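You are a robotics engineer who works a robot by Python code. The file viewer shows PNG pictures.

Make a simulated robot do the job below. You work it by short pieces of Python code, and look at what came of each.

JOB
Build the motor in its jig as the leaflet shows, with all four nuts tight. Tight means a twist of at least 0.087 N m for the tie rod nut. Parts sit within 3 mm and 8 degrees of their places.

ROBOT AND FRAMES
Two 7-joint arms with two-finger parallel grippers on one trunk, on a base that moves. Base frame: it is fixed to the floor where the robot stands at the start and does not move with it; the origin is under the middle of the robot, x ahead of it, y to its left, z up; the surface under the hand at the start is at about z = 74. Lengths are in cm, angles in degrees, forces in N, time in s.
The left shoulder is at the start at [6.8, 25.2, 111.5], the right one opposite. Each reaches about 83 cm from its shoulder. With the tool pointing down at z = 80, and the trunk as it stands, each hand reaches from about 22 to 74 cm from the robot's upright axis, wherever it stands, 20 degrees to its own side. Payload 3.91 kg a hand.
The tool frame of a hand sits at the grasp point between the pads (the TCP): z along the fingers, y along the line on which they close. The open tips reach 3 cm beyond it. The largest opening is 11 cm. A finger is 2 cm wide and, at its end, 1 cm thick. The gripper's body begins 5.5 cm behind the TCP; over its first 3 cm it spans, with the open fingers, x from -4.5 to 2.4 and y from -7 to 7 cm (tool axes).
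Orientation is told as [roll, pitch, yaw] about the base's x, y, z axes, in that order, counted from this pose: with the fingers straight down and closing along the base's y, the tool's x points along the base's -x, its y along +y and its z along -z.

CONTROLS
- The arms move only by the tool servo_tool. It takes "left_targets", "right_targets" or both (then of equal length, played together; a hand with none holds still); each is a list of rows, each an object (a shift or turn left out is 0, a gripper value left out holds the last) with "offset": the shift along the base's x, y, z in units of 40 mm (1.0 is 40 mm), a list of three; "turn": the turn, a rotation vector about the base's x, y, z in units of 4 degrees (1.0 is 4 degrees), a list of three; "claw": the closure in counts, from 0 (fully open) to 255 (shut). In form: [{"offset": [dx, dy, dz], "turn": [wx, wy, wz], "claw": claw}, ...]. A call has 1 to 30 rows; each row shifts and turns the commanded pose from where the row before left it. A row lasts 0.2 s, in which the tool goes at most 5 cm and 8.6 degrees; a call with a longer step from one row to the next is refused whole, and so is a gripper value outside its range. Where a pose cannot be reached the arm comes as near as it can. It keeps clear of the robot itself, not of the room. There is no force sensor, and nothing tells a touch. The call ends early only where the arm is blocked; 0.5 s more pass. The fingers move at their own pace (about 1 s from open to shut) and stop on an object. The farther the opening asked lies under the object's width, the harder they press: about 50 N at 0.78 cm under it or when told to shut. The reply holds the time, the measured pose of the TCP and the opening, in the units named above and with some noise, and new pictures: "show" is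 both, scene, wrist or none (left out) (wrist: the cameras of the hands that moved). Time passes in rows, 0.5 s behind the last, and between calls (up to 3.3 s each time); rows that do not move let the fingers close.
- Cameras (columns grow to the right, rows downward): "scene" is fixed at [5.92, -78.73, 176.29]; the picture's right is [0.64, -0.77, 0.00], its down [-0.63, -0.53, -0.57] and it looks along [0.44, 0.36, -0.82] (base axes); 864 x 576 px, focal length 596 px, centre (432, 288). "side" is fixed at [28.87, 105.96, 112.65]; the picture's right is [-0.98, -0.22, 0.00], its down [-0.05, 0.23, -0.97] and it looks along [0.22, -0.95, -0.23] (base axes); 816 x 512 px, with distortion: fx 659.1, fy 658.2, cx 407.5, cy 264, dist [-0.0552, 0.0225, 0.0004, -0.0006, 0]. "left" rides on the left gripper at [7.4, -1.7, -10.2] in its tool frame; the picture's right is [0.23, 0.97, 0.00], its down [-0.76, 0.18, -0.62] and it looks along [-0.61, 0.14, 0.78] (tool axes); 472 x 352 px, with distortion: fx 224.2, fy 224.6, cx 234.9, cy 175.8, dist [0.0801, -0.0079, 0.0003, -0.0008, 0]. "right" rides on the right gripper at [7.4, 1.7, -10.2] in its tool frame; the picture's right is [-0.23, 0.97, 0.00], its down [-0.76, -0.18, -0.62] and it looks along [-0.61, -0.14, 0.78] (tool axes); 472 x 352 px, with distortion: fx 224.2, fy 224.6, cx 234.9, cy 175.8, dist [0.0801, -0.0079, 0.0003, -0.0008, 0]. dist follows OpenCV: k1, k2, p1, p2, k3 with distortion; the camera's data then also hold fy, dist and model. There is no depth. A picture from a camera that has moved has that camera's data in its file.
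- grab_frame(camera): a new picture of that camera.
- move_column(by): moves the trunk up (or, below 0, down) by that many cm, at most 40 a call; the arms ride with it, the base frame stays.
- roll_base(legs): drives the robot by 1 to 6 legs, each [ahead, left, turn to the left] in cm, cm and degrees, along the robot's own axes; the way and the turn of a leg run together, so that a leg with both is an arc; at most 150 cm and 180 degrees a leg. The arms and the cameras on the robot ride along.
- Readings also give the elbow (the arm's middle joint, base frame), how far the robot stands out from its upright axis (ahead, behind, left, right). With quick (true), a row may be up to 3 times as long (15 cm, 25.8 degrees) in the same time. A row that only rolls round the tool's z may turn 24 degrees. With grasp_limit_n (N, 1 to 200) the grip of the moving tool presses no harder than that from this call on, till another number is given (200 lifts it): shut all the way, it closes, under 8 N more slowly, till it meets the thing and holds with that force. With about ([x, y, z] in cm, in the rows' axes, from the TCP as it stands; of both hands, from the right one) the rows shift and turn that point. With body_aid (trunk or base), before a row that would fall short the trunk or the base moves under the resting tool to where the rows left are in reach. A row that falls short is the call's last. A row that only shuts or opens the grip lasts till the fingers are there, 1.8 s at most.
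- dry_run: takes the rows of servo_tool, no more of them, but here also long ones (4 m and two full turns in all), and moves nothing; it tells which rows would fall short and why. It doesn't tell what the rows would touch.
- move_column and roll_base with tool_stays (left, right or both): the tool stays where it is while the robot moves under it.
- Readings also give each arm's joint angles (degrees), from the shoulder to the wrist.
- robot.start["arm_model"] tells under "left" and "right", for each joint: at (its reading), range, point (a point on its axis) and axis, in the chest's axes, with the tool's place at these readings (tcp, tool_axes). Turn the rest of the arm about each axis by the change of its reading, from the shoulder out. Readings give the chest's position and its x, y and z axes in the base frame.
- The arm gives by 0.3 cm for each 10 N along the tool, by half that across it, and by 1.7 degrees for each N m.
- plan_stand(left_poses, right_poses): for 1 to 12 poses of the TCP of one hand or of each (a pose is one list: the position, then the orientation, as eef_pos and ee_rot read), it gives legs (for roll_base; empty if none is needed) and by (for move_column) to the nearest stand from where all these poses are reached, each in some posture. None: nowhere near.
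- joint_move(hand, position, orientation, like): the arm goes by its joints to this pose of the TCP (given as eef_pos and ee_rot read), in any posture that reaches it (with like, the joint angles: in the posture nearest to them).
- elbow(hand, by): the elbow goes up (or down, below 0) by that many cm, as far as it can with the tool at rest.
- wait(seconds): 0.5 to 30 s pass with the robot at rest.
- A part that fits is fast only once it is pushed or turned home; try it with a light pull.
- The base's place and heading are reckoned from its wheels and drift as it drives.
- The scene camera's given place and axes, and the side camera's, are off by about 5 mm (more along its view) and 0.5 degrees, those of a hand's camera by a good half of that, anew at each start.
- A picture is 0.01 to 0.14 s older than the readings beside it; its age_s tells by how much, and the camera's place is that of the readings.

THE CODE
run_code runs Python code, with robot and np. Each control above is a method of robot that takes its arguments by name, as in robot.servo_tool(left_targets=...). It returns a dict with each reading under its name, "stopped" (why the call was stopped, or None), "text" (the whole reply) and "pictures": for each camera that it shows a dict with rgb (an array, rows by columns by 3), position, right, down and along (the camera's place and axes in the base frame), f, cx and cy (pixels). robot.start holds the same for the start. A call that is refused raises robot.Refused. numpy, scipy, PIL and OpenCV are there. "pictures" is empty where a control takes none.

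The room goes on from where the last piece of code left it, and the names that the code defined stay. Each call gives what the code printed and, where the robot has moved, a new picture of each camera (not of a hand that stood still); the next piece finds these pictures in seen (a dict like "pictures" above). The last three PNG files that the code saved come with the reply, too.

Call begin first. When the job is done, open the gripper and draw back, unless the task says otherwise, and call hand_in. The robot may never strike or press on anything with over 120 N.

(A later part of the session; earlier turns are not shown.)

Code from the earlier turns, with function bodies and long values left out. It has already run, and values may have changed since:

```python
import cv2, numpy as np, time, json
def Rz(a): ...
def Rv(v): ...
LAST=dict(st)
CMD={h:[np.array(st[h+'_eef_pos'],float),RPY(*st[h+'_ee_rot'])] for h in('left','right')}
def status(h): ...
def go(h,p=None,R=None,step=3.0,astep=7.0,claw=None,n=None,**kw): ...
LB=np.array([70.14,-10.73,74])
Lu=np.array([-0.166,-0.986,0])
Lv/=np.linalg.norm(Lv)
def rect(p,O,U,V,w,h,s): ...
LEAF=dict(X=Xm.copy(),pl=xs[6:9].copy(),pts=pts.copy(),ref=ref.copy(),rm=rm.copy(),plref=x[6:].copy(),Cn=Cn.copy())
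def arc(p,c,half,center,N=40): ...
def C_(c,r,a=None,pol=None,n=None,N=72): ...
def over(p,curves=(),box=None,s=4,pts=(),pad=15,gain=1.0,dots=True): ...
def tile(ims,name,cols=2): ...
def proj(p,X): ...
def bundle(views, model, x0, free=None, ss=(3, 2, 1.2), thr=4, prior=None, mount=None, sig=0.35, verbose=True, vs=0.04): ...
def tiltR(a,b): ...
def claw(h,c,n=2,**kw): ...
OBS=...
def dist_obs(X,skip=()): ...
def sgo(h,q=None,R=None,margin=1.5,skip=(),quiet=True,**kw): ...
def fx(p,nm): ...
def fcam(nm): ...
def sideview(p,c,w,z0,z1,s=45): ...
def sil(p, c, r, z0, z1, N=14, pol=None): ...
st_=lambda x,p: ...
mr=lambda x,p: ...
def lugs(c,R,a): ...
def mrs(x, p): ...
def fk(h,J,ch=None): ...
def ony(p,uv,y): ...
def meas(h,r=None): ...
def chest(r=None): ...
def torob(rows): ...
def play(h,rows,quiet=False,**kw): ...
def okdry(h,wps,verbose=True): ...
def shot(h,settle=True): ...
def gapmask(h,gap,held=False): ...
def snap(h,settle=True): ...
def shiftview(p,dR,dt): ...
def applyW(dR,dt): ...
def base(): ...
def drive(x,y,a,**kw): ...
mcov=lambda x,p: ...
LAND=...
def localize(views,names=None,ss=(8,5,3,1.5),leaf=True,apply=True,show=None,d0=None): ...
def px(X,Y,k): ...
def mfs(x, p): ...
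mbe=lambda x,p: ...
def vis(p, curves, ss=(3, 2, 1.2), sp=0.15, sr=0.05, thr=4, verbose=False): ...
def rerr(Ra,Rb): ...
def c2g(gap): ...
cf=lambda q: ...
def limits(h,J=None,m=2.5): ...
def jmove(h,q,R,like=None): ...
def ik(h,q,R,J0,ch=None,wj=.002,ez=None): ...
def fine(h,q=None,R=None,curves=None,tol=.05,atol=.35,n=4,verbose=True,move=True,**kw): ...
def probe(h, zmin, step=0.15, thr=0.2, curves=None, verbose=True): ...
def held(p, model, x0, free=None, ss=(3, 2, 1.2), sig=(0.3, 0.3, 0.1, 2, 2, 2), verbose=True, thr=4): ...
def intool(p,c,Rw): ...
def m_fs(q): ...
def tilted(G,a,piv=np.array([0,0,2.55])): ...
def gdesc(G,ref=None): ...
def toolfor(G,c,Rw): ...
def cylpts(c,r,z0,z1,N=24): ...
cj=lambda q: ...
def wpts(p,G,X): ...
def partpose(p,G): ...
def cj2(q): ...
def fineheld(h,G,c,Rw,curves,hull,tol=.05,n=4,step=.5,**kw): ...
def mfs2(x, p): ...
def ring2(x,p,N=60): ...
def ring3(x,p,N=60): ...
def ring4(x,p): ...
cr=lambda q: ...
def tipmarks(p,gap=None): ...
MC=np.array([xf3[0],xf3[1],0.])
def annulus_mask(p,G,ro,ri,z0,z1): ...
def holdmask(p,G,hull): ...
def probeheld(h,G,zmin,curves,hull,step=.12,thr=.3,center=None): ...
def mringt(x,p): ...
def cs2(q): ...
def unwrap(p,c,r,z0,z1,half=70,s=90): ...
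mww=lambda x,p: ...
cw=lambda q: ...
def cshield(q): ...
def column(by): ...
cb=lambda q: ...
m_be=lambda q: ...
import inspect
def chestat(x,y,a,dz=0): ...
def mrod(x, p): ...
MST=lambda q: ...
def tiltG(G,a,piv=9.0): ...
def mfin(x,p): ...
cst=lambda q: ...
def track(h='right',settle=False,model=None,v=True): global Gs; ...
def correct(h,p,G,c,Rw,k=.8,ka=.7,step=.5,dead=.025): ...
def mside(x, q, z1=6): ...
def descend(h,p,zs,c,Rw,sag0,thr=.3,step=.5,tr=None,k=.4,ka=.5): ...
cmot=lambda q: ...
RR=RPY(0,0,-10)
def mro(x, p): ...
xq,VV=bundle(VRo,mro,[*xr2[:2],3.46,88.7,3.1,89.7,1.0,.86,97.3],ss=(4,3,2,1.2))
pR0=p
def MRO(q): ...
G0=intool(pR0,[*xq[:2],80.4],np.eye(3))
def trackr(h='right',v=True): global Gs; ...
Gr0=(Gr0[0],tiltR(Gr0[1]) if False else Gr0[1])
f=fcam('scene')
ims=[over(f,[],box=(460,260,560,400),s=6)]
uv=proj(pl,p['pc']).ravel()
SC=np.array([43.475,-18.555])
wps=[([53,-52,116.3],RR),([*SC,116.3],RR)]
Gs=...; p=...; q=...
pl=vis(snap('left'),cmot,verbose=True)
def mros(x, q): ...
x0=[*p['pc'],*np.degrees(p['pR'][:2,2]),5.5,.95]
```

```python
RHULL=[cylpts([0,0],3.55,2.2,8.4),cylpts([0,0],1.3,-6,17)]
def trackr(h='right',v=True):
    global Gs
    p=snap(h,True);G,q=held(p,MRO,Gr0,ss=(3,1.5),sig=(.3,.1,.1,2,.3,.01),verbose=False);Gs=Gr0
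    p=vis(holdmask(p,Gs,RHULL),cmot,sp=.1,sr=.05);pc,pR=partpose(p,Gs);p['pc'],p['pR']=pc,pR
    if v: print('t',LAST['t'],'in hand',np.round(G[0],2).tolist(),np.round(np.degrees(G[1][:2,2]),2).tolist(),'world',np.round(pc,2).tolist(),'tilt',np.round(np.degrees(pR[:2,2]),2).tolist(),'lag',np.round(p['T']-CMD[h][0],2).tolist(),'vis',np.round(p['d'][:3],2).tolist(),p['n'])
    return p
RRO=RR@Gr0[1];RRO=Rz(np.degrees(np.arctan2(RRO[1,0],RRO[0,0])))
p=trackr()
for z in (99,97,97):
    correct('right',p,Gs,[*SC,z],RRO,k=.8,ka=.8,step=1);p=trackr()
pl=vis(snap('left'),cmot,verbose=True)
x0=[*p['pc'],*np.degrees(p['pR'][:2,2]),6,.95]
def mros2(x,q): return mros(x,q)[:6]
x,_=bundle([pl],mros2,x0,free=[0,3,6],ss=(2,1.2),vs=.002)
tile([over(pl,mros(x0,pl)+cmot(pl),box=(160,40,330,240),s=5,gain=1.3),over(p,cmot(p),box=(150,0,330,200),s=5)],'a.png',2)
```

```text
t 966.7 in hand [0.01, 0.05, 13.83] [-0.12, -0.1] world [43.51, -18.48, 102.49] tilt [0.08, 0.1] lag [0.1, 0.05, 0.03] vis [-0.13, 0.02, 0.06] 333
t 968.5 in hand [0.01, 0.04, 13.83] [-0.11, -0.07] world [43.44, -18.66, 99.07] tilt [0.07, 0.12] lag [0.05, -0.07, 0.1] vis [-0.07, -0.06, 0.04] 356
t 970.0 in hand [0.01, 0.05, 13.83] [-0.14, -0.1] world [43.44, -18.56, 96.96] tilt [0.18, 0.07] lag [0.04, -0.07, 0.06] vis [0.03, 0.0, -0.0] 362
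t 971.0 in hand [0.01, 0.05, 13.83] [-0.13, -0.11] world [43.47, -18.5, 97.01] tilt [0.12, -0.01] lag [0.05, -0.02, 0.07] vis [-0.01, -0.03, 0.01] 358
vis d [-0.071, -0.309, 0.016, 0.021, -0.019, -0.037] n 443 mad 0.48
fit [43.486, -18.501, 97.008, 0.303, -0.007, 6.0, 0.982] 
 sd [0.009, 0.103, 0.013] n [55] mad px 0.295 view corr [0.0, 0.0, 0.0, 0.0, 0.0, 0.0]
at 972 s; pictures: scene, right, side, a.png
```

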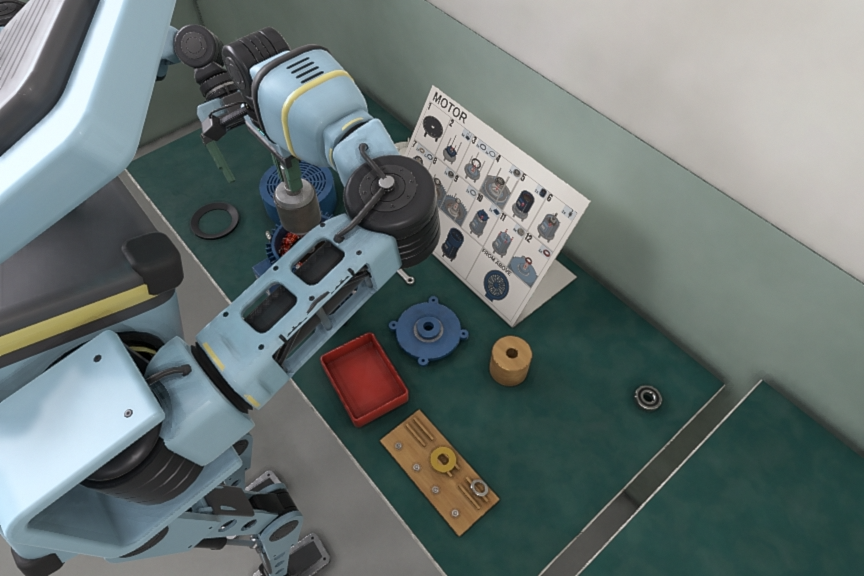

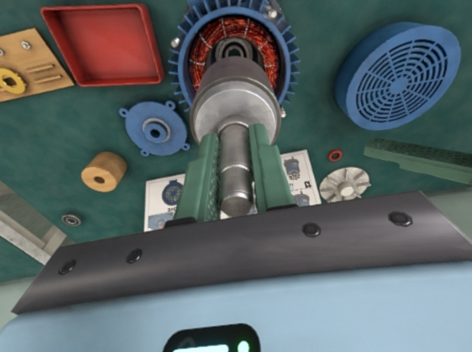

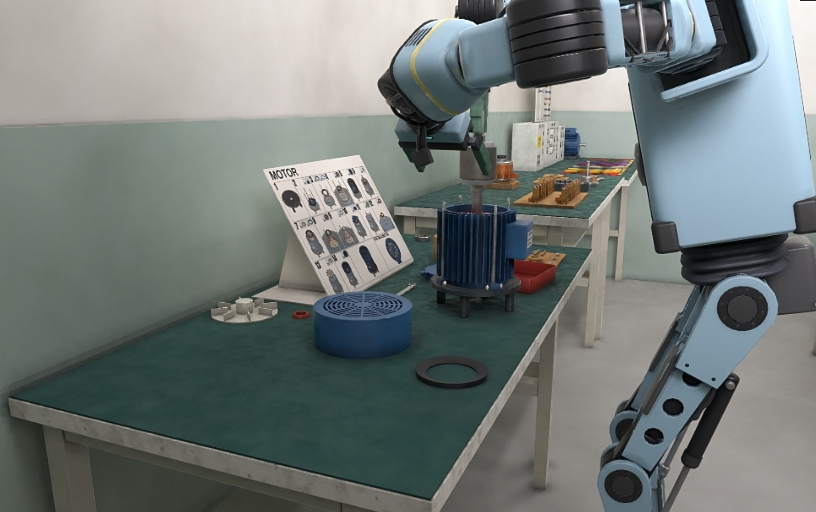

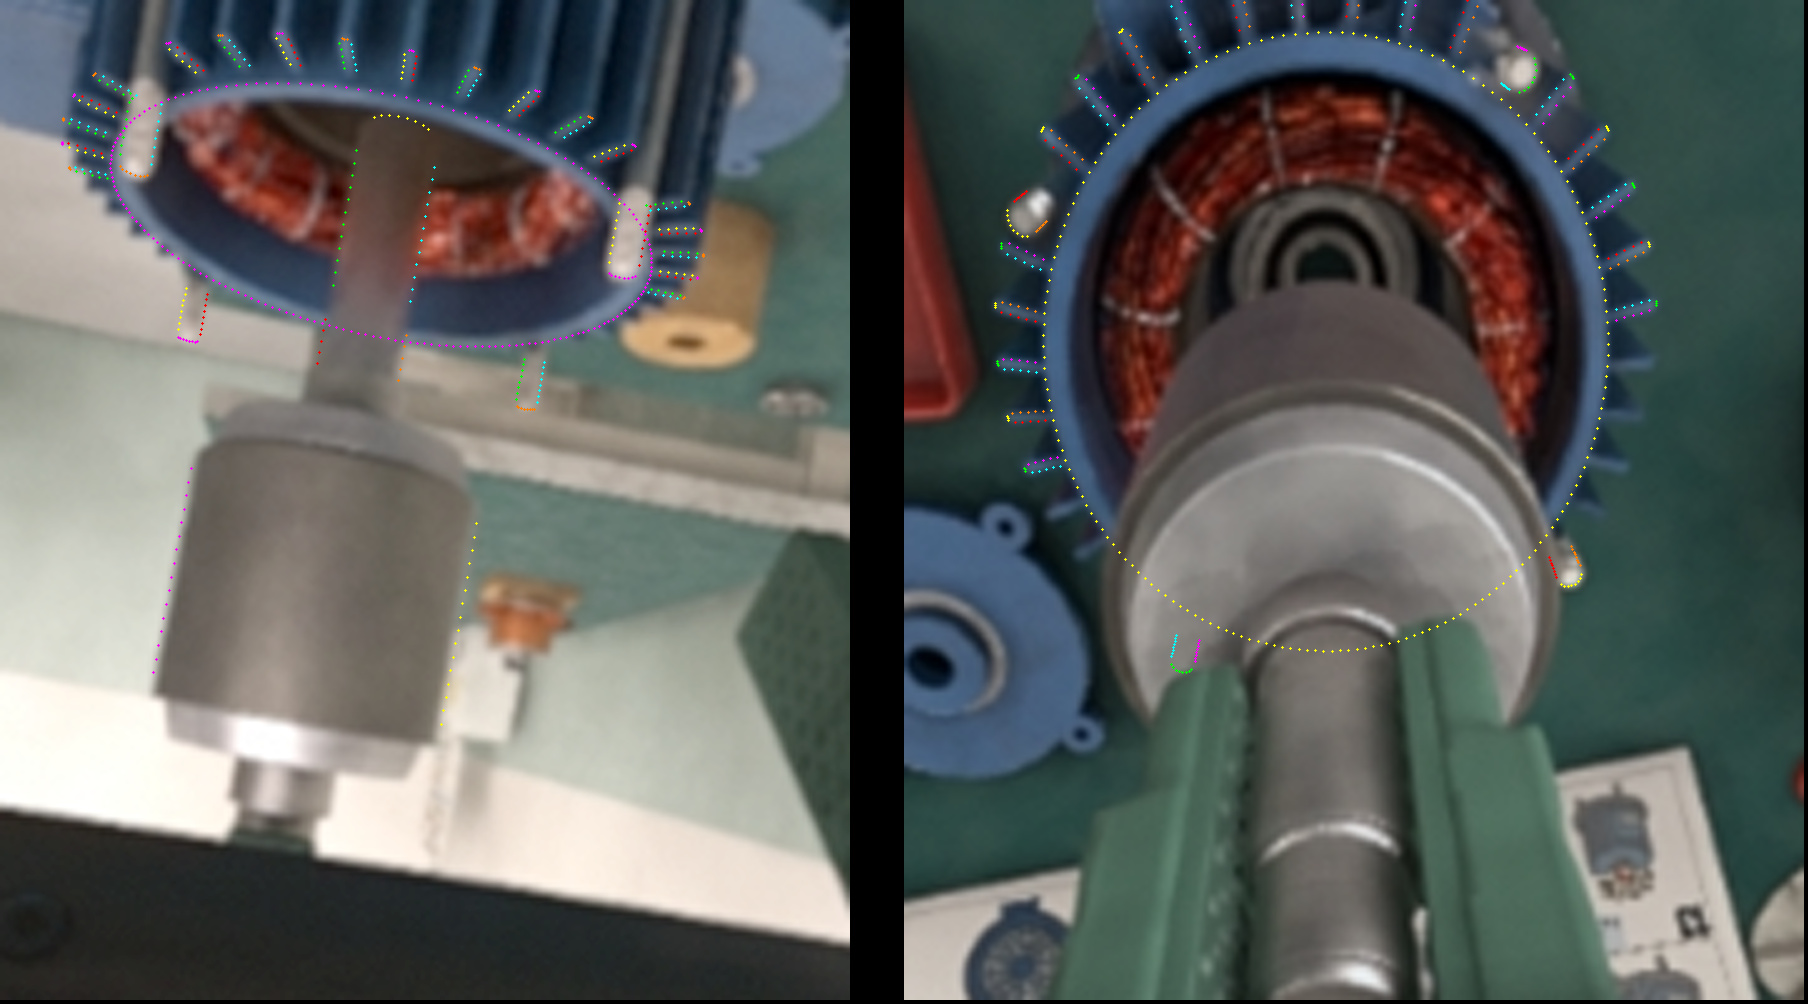

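```python
p,hit=descend('right',p,[94,91,89.5,88.6,88.2,87.9,87.6,87.3,87.0,86.6,86.0],SC,RRO,0.03,thr=.25,step=.7,tr=trackr,k=.5,ka=.5)
tile([over(p,[],box=(100,0,370,220),s=5)],'a.png',1)
```

```text
t 973.4 in hand [0.01, 0.04, 13.83] [-0.13, -0.08] world [43.55, -18.58, 94.08] tilt [0.13, 0.06] lag [0.14, -0.06, 0.14] vis [0.02, 0.05, 0.05] 369
t 975.3 in hand [0.01, 0.04, 13.84] [-0.14, -0.06] world [43.46, -18.66, 90.89] tilt [0.13, 0.06] lag [0.08, -0.14, 0.03] vis [0.0, -0.01, 0.05] 391
t 976.6 in hand [0.01, 0.04, 13.85] [-0.19, -0.1] world [43.4, -18.58, 89.53] tilt [0.1, 0.07] lag [0.02, -0.11, 0.06] vis [0.0, 0.02, 0.05] 401
t 977.9 in hand [0.01, 0.04, 13.85] [-0.17, -0.08] world [43.47, -18.51, 88.59] tilt [0.13, 0.05] lag [0.05, -0.06, 0.05] vis [-0.08, 0.0, 0.01] 404
t 979.0 in hand [0.01, 0.04, 13.86] [-0.19, -0.08] world [43.48, -18.45, 88.26] tilt [0.1, 0.09] lag [0.06, 0.03, 0.11] vis [0.0, 0.05, 0.06] 404
t 980.1 in hand [0.02, 0.02, 13.85] [-0.24, 0.01] world [43.58, -18.54, 87.8] tilt [-0.16, -0.18] lag [0.1, -0.07, 0.01] vis [-0.03, -0.04, 0.09] 400
t 981.1 in hand [0.01, 0.04, 13.85] [-0.18, -0.09] world [43.49, -18.49, 87.68] tilt [-0.1, 0.14] lag [0.07, 0.04, 0.09] vis [-0.07, -0.04, -0.02] 406
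t 982.3 in hand [0.01, 0.03, 13.85] [-0.18, -0.04] world [43.48, -18.51, 87.24] tilt [-0.12, -0.1] lag [0.05, -0.01, 0.03] vis [-0.0, 0.03, 0.07] 411
t 983.4 in hand [0.01, 0.04, 13.86] [-0.19, -0.13] world [43.48, -18.53, 87.01] tilt [-0.19, -0.08] lag [0.04, 0.0, 0.04] vis [0.04, 0.07, 0.04] 410
t 984.4 in hand [0.01, 0.04, 13.85] [-0.18, -0.08] world [43.47, -18.57, 86.67] tilt [0.02, -0.19] lag [0.06, -0.05, 0.11] vis [-0.0, 0.01, 0.03] 412
t 985.6 in hand [0.01, 0.03, 13.86] [-0.2, -0.04] world [43.48, -18.59, 86.0] tilt [0.0, 0.12] lag [0.06, -0.01, 0.11] vis [0.02, -0.01, -0.02] 409
at 986 s; pictures: scene, right, side, a.png
```

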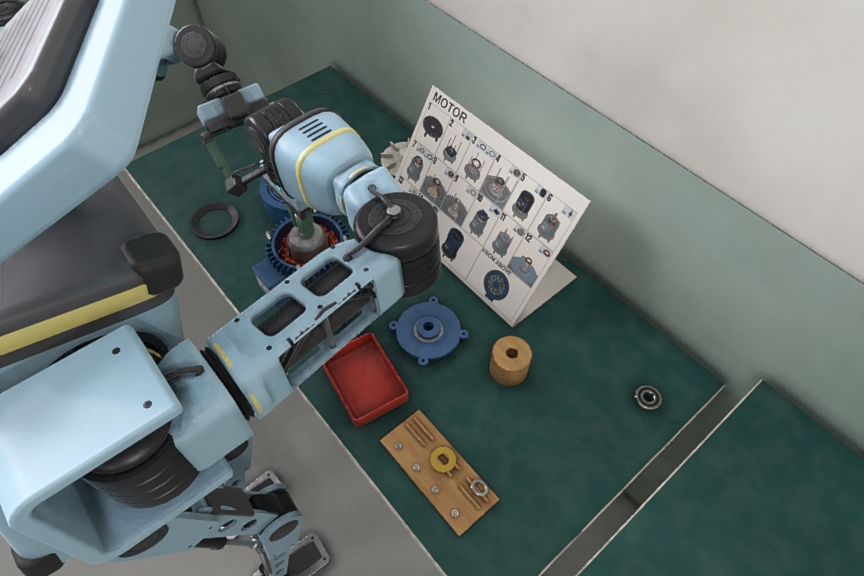

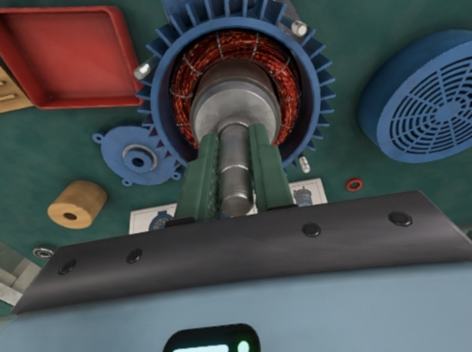

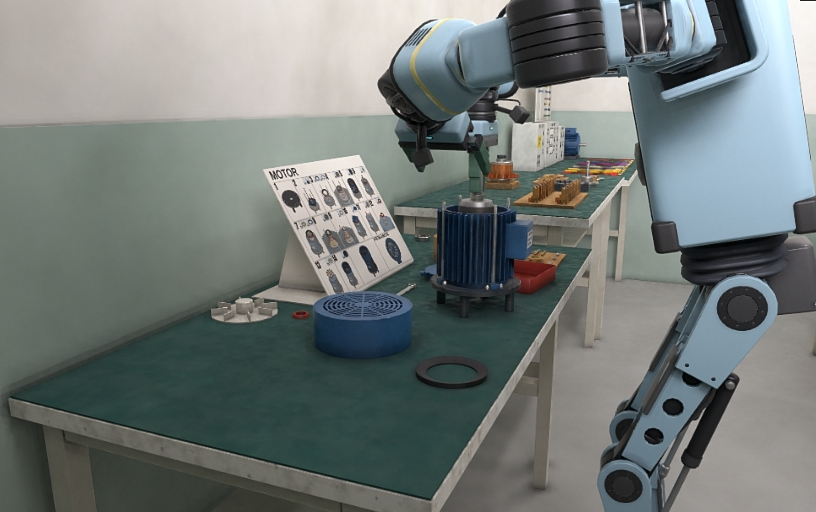

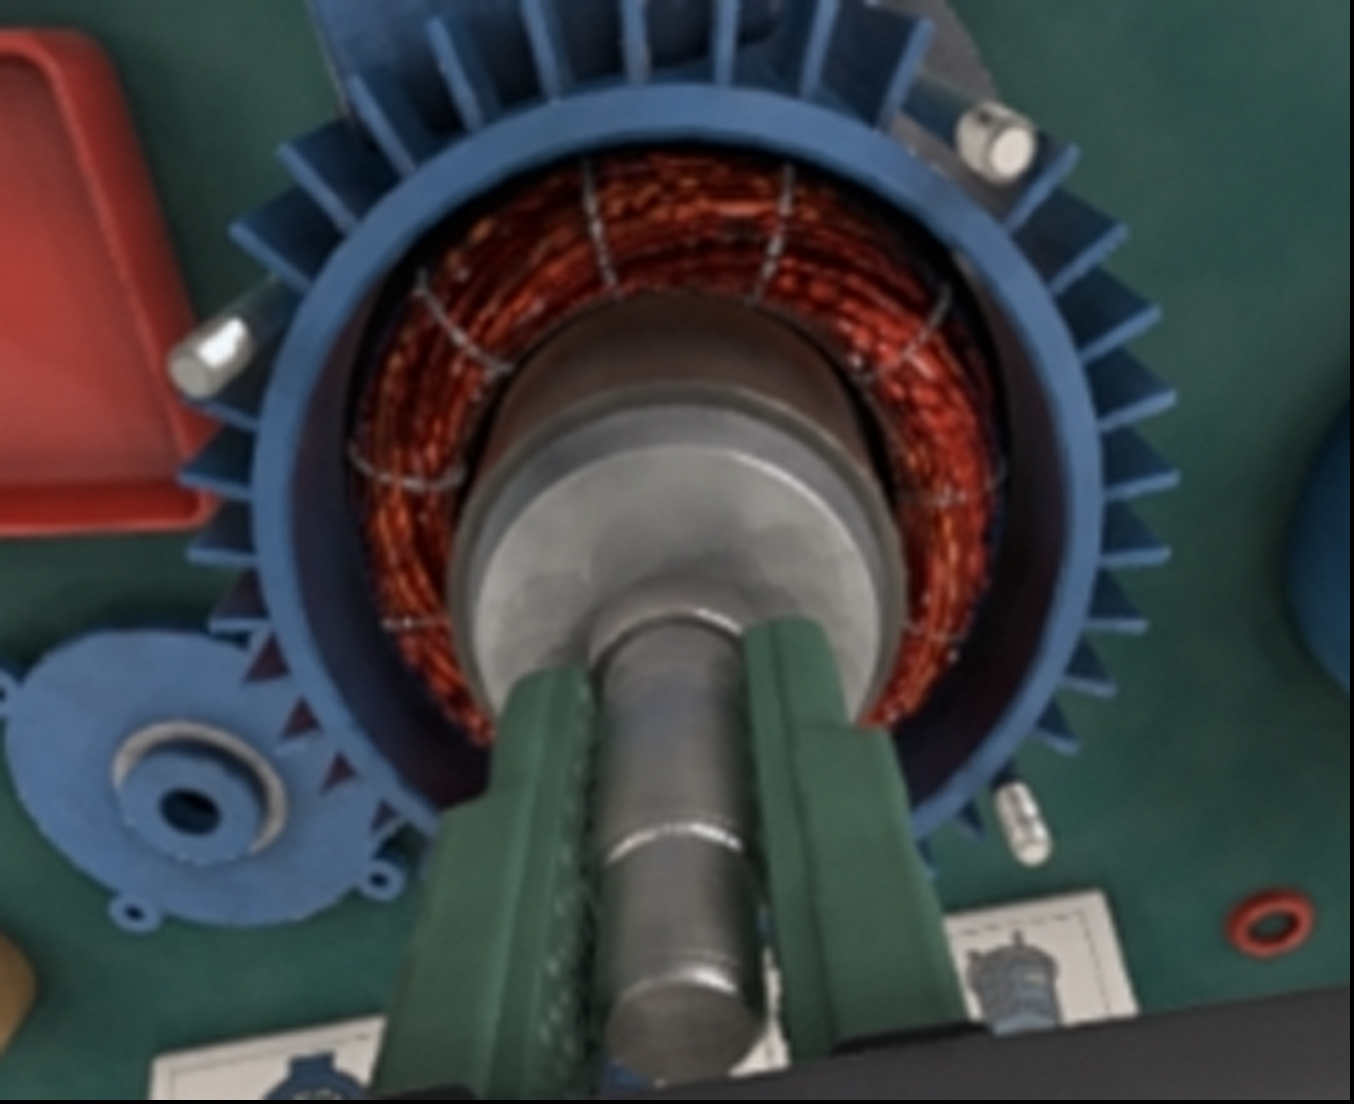

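```python
p,hit=descend('right',p,[85.5,85,84.4,83.8,83.2,82.7,82.3,82.0,81.75,81.5,81.3,81.1],SC,RRO,0.07,thr=.28,step=.5,tr=trackr,k=.4,ka=.4)
```

```text
t 987.2 in hand [0.01, 0.03, 13.86] [-0.23, -0.04] world [43.47, -18.58, 85.46] tilt [0.12, 0.03] lag [0.09, -0.04, 0.07] vis [-0.0, -0.06, 0.06] 410
t 988.6 in hand [0.01, 0.03, 13.87] [-0.23, -0.05] world [43.48, -18.56, 85.12] tilt [0.2, 0.04] lag [0.11, -0.03, 0.19] vis [0.05, -0.03, 0.01] 408
t 989.9 in hand [0.02, 0.0, 13.86] [-0.28, 0.09] world [43.49, -18.56, 84.33] tilt [0.08, 0.02] lag [0.11, -0.03, 0.12] vis [-0.07, 0.01, 0.08] 404
t 991.2 in hand [0.02, 0.03, 13.87] [-0.27, -0.07] world [43.49, -18.57, 83.82] tilt [0.1, 0.07] lag [0.11, -0.03, 0.14] vis [0.02, 0.02, 0.08] 399
t 992.3 in hand [0.01, 0.03, 13.86] [-0.22, -0.05] world [43.45, -18.58, 83.15] tilt [0.05, -0.08] lag [0.06, -0.07, 0.08] vis [-0.04, 0.0, 0.05] 392
t 993.4 in hand [-0.01, 0.02, 13.86] [-0.14, -0.05] world [43.48, -18.57, 82.72] tilt [0.08, 0.02] lag [0.08, -0.04, 0.1] vis [-0.02, -0.04, 0.05] 393
t 994.3 in hand [-0.02, 0.02, 13.85] [-0.11, -0.04] world [43.47, -18.56, 82.27] tilt [0.21, 0.06] lag [0.1, -0.02, 0.06] vis [0.02, 0.02, -0.0] 393
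t 995.3 in hand [-0.01, 0.03, 13.86] [-0.13, -0.1] world [43.48, -18.57, 82.04] tilt [0.15, 0.15] lag [0.12, -0.0, 0.1] vis [-0.07, 0.02, -0.01] 394
t 996.5 in hand [-0.02, 0.03, 13.86] [-0.1, -0.11] world [43.48, -18.57, 81.75] tilt [0.09, 0.09] lag [0.1, -0.01, 0.1] vis [-0.04, -0.02, 0.06] 376
t 997.3 in hand [-0.02, 0.02, 13.86] [-0.09, -0.04] world [43.49, -18.57, 81.74] tilt [0.08, 0.13] lag [0.11, -0.0, 0.33] vis [-0.04, -0.03, 0.05] 380
t 998.3 in hand [-0.02, 0.02, 13.86] [-0.09, -0.04] world [43.5, -18.57, 81.72] tilt [0.03, 0.18] lag [0.1, 0.01, 0.75] vis [-0.04, -0.02, 0.05] 387
CONTACT 0.59
at 998 s; pictures: scene, right, side
```

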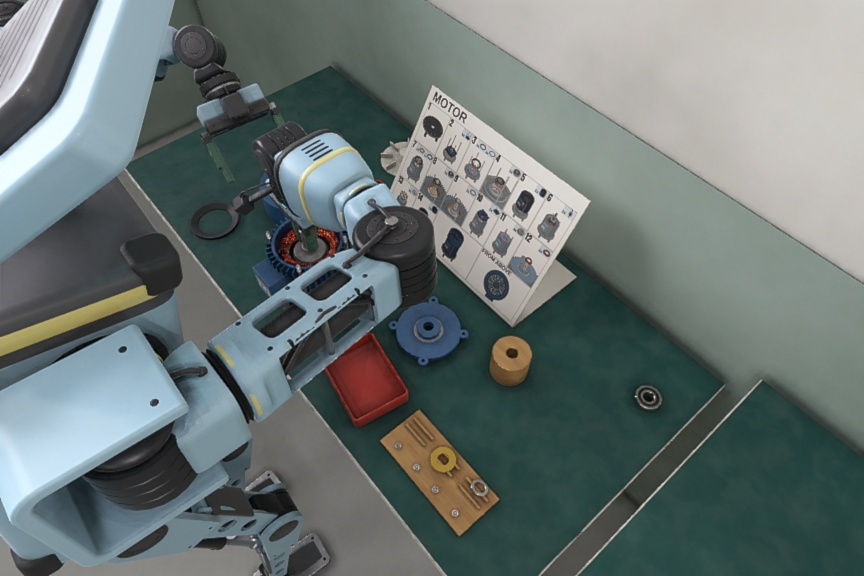

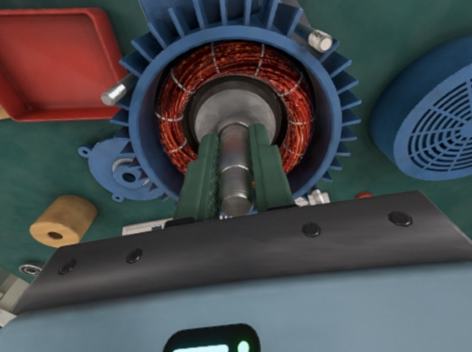

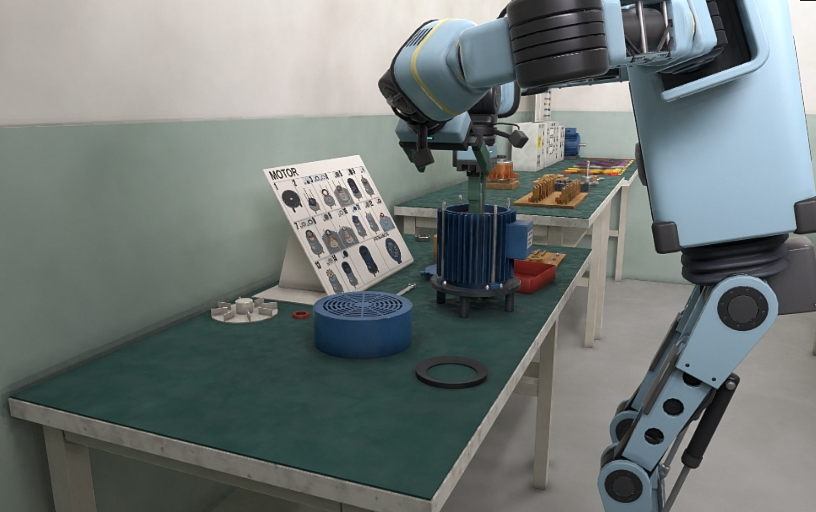

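```python
go('right',CMD['right'][0]+[0,0,.55],quiet=True);print(claw('right',c2g(4.0)));status('right')
go('right',[*SC,99],RR,quiet=True,step=1);pa=vis(snap('right'),cmot)
go('right',[*SC,103.5],RR,quiet=True,step=1.5);pb=vis(snap('right'),cmot)
OBS['mshaft']=('c',MC[0],MC[1],1.1,98.6)
sgo('right',[*SC,103.5],[0,0,50]);pc_=vis(snap('right'),cmot)
xq2,VV=bundle([pa,pb,pc_],lambda x,q:mro(x,q)[2:]+cmot(q),[*SC,2.95,90.9,xq[4],xq[5]+1.27,1.0,.86,xq[8]+1.27],free=[0,1,5,8],ss=(3,2,1.2))
tile([over(q,mro(xq2,q)[2:],box=(140,0,340,200),s=4,gain=1.3) for q in VV[:2]],'a.png',2)
```

```text
3.95
right pos [ 43.63 -18.61  95.41] rpy [  0.2   0.3 -10. ] gap 3.95 err [ 0.18 -0.03  0.05] [ 0.32  0.34 -0.05] J [98.5, -1.9, -100.0, 89.7, 85.1, -80.1, 91.7] t 1000.1
fit [43.533, -18.565, 2.95, 90.9, 2.933, 90.977, 1.0, 0.86, 98.483] 
 sd [0.005, 0.003, 0.018, 0.013] n [487, 495, 515] mad px 0.192 view corr [0.024, 0.056, 0.01, 0.012, 0.007, 0.025]
at 1007 s; pictures: scene, right, side, a.png
```

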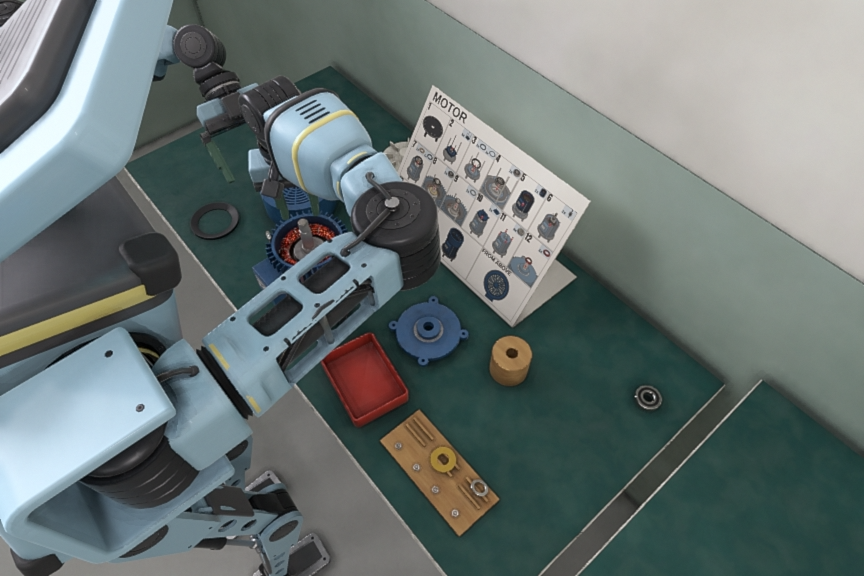

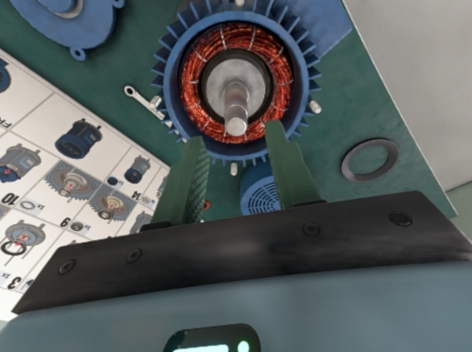

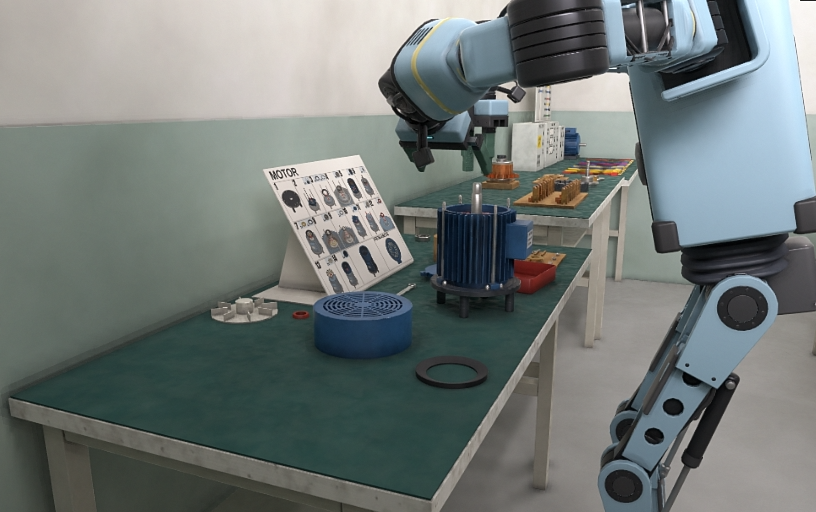

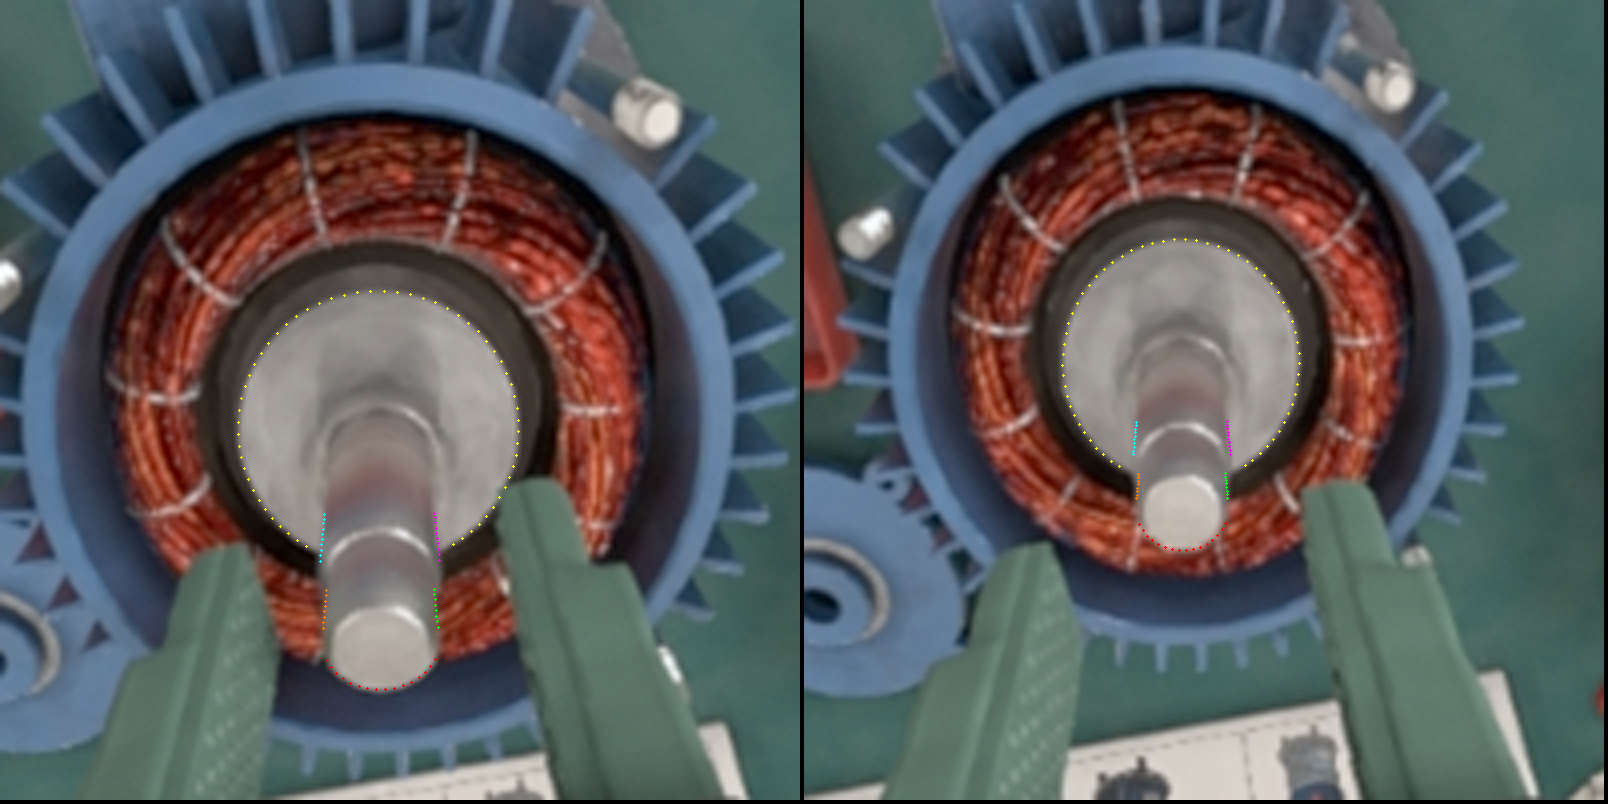

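```python
SH=np.array([43.525,-18.565])
sgo('right',[44,-40,103.5],[0,0,0]);sgo('right',[40,-58,95],[0,0,-10])
for q in ([*SH,105],[*SH,95],[42.7,15.6,77.2]):
  for yaw in (-10,-55):
    J,e,el=ik('left',np.array(q),[0,0,yaw],[100,40,-85,115,80,-85,70]);print(q,yaw,np.round(J),round(e,2))
print(LEAF['pl2']);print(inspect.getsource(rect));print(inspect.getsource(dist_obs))
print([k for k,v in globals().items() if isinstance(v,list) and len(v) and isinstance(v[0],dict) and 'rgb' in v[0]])
```

```text
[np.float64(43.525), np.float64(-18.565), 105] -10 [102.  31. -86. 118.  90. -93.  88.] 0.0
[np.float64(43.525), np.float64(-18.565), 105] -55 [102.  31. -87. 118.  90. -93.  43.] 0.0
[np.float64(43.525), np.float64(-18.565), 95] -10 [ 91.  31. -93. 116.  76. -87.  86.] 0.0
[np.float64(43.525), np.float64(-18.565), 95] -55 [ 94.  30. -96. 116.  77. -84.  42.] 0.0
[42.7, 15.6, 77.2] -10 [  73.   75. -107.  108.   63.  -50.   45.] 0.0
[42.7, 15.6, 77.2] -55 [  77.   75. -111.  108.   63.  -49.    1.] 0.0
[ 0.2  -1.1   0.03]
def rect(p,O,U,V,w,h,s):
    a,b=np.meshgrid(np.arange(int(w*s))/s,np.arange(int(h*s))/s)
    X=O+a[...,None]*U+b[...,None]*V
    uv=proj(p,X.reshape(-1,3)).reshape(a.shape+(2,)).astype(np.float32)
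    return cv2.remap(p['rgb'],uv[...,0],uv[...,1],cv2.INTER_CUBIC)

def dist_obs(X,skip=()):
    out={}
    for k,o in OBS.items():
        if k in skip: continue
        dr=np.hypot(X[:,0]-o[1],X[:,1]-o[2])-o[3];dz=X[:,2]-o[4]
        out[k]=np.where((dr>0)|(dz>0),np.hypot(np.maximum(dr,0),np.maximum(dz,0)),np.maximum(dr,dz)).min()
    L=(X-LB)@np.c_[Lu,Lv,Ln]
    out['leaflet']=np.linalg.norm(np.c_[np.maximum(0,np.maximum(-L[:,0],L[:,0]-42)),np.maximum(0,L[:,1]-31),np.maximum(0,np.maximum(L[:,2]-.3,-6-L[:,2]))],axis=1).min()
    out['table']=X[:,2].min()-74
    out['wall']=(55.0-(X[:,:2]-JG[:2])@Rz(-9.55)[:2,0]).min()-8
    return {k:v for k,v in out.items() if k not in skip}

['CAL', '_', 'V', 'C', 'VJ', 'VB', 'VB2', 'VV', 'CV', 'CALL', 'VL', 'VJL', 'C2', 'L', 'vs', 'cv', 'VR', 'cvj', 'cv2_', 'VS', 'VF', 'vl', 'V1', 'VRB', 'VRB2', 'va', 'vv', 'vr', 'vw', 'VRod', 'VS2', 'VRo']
at 1010 s; pictures: scene, right, side
```

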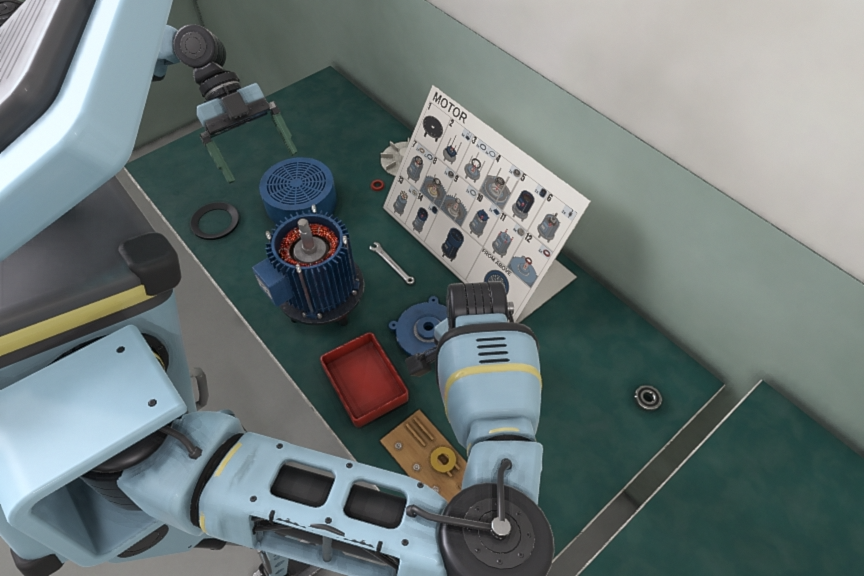

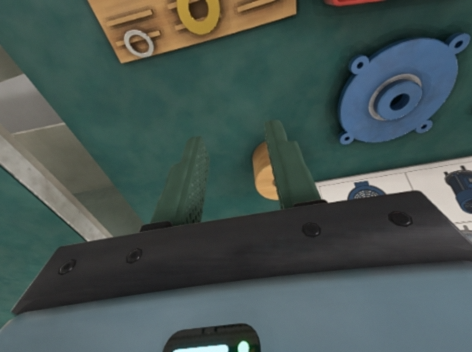

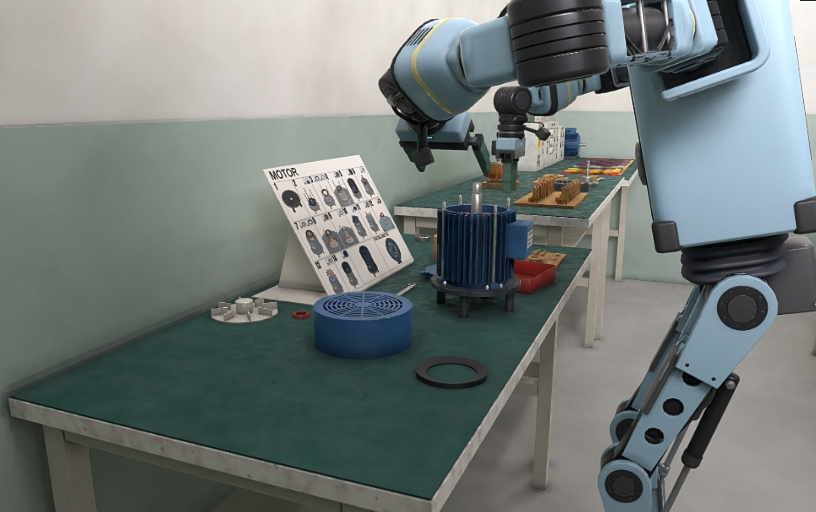

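```python
ALLV=[p for k in ['CAL','VL','CALL','vl','L','VF','V1'] for p in globals()[k] if isinstance(p,dict) and 'rgb' in p]
def panel(u,v,w=6.8,h=9,s=62):
    c=LB+(u+w/2)*Lu+(v+h/2)*Lv;best=None
    for p in ALLV:
        X=np.array([c+a*w/2.2*Lu+b*h/2.2*Lv for a in(-1,1) for b in(-1,1)]+[c]);uv=proj(p,X).reshape(-1,2)
        if ((X-p['position'])@p['along']).min()<2 or uv.min()<0 or uv[:,0].max()>p['rgb'].shape[1] or uv[:,1].max()>215: continue
        ar=cv2.contourArea(cv2.convexHull(uv.astype(np.float32)))
        if best is None or ar>best[0]: best=(ar,p)
    print(u,v,round(best[0]));return rect(best[1],LB+u*Lu+(v+h)*Lv,Lu,-Lv,w,h,s)
tile([panel(1+6.75*k,10) for k in range(3)]+[panel(1+6.75*k,10) for k in range(3,6)],'a.png',3)
tile([panel(1+6.75*2,18.6),panel(1,1),panel(7.75,1)],'b.png',3)
```

```text
1.0 10 5760
7.75 10 7767
14.5 10 6210
21.25 10 7190
28.0 10 4853
34.75 10 5654
14.5 18.6 5204
1 1 4639
7.75 1 4509
at 1010 s; pictures: a.png, b.png
```

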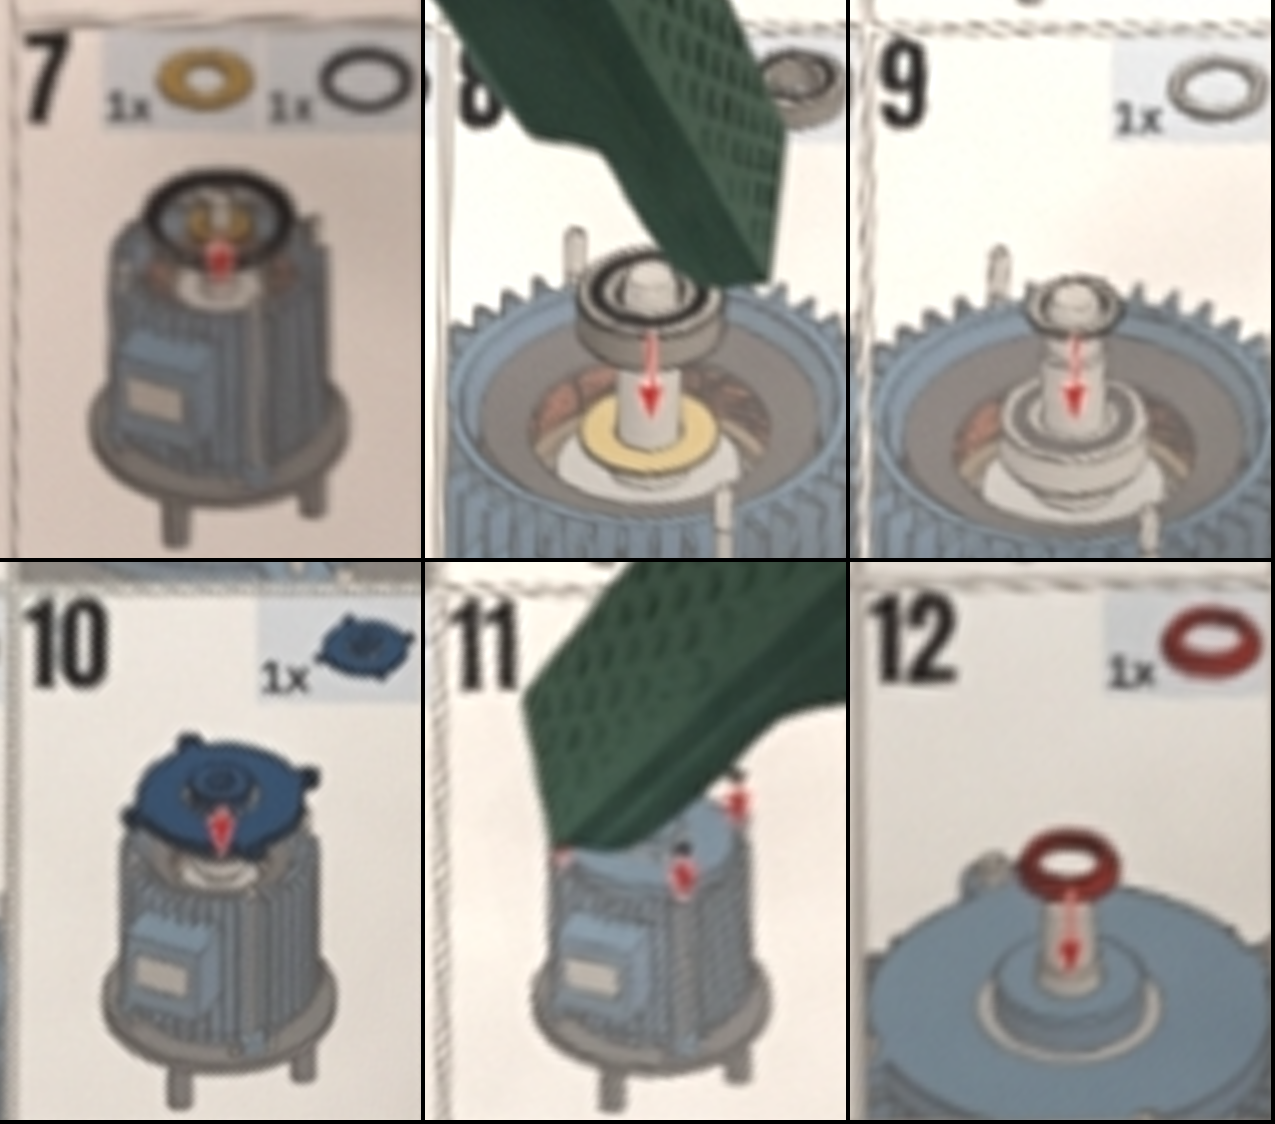

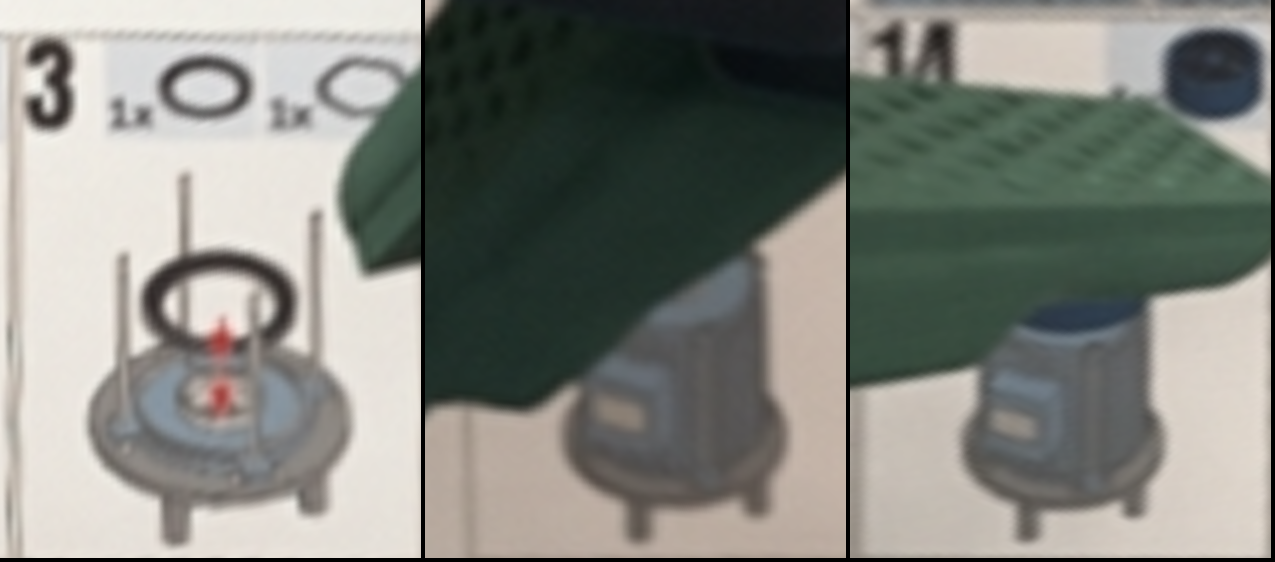

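```python
claw('right',c2g(7))
VB3=[]
for q,R in [([33.5,-59,88],[0,0,-10]),([32,-63,84],[0,-10,-40]),([32,-55,84],[0,-10,25]),([33.2,-59.1,82],[0,0,-10])]:
    try: sgo('right',q,R)
    except RuntimeError as e: print(e);continue
    VB3.append(snap('right'));status('right')
myw=lambda x,p:[C_(x[:3],x[3],arc(p,x[:3],90,180,30)),C_(x[:3],x[4],arc(p,x[:3],70,0,16)),C_([x[0],x[1],x[5]],x[3],arc(p,x[:3],60,0,20))]
tile([over(p,myw([33.19,-59.11,75.5,2.2,1.05,75.25],p),box=(80,0,400,200),s=3) for p in VB3],'a.png',2)
```

```text
right pos [ 33.71 -58.97  88.05] rpy [  0.2   0.  -10.1] gap 6.95 err [0.21 0.03 0.05] [ 0.2  -0.03  0.03] J [90.2, 67.5, -105.7, 121.1, 70.0, -69.0, 57.5] t 1013.3
right pos [ 32.1  -62.98  83.92] rpy [  0.1 -10.1 -40.3] gap 6.95 err [ 0.1   0.02 -0.08] [ 0.01 -0.14 -0.16] J [83.1, 72.1, -107.5, 121.8, 51.2, -62.8, 92.1] t 1015.2
right pos [ 32.17 -55.02  84.08] rpy [ -0.1 -10.   24.7] gap 6.95 err [ 0.17 -0.02  0.08] [-0.09 -0.04 -0.19] J [88.6, 66.0, -115.5, 125.7, 52.6, -55.1, 36.7] t 1018.1
right pos [ 33.16 -59.12  81.98] rpy [ -0.1  -0.1 -10. ] gap 6.95 err [-0.04 -0.02 -0.02] [-0.12 -0.08  0.13] J [86.2, 63.3, -111.6, 114.8, 64.5, -60.9, 59.1] t 1020.2
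at 1020 s; pictures: scene, right, side, a.png
```

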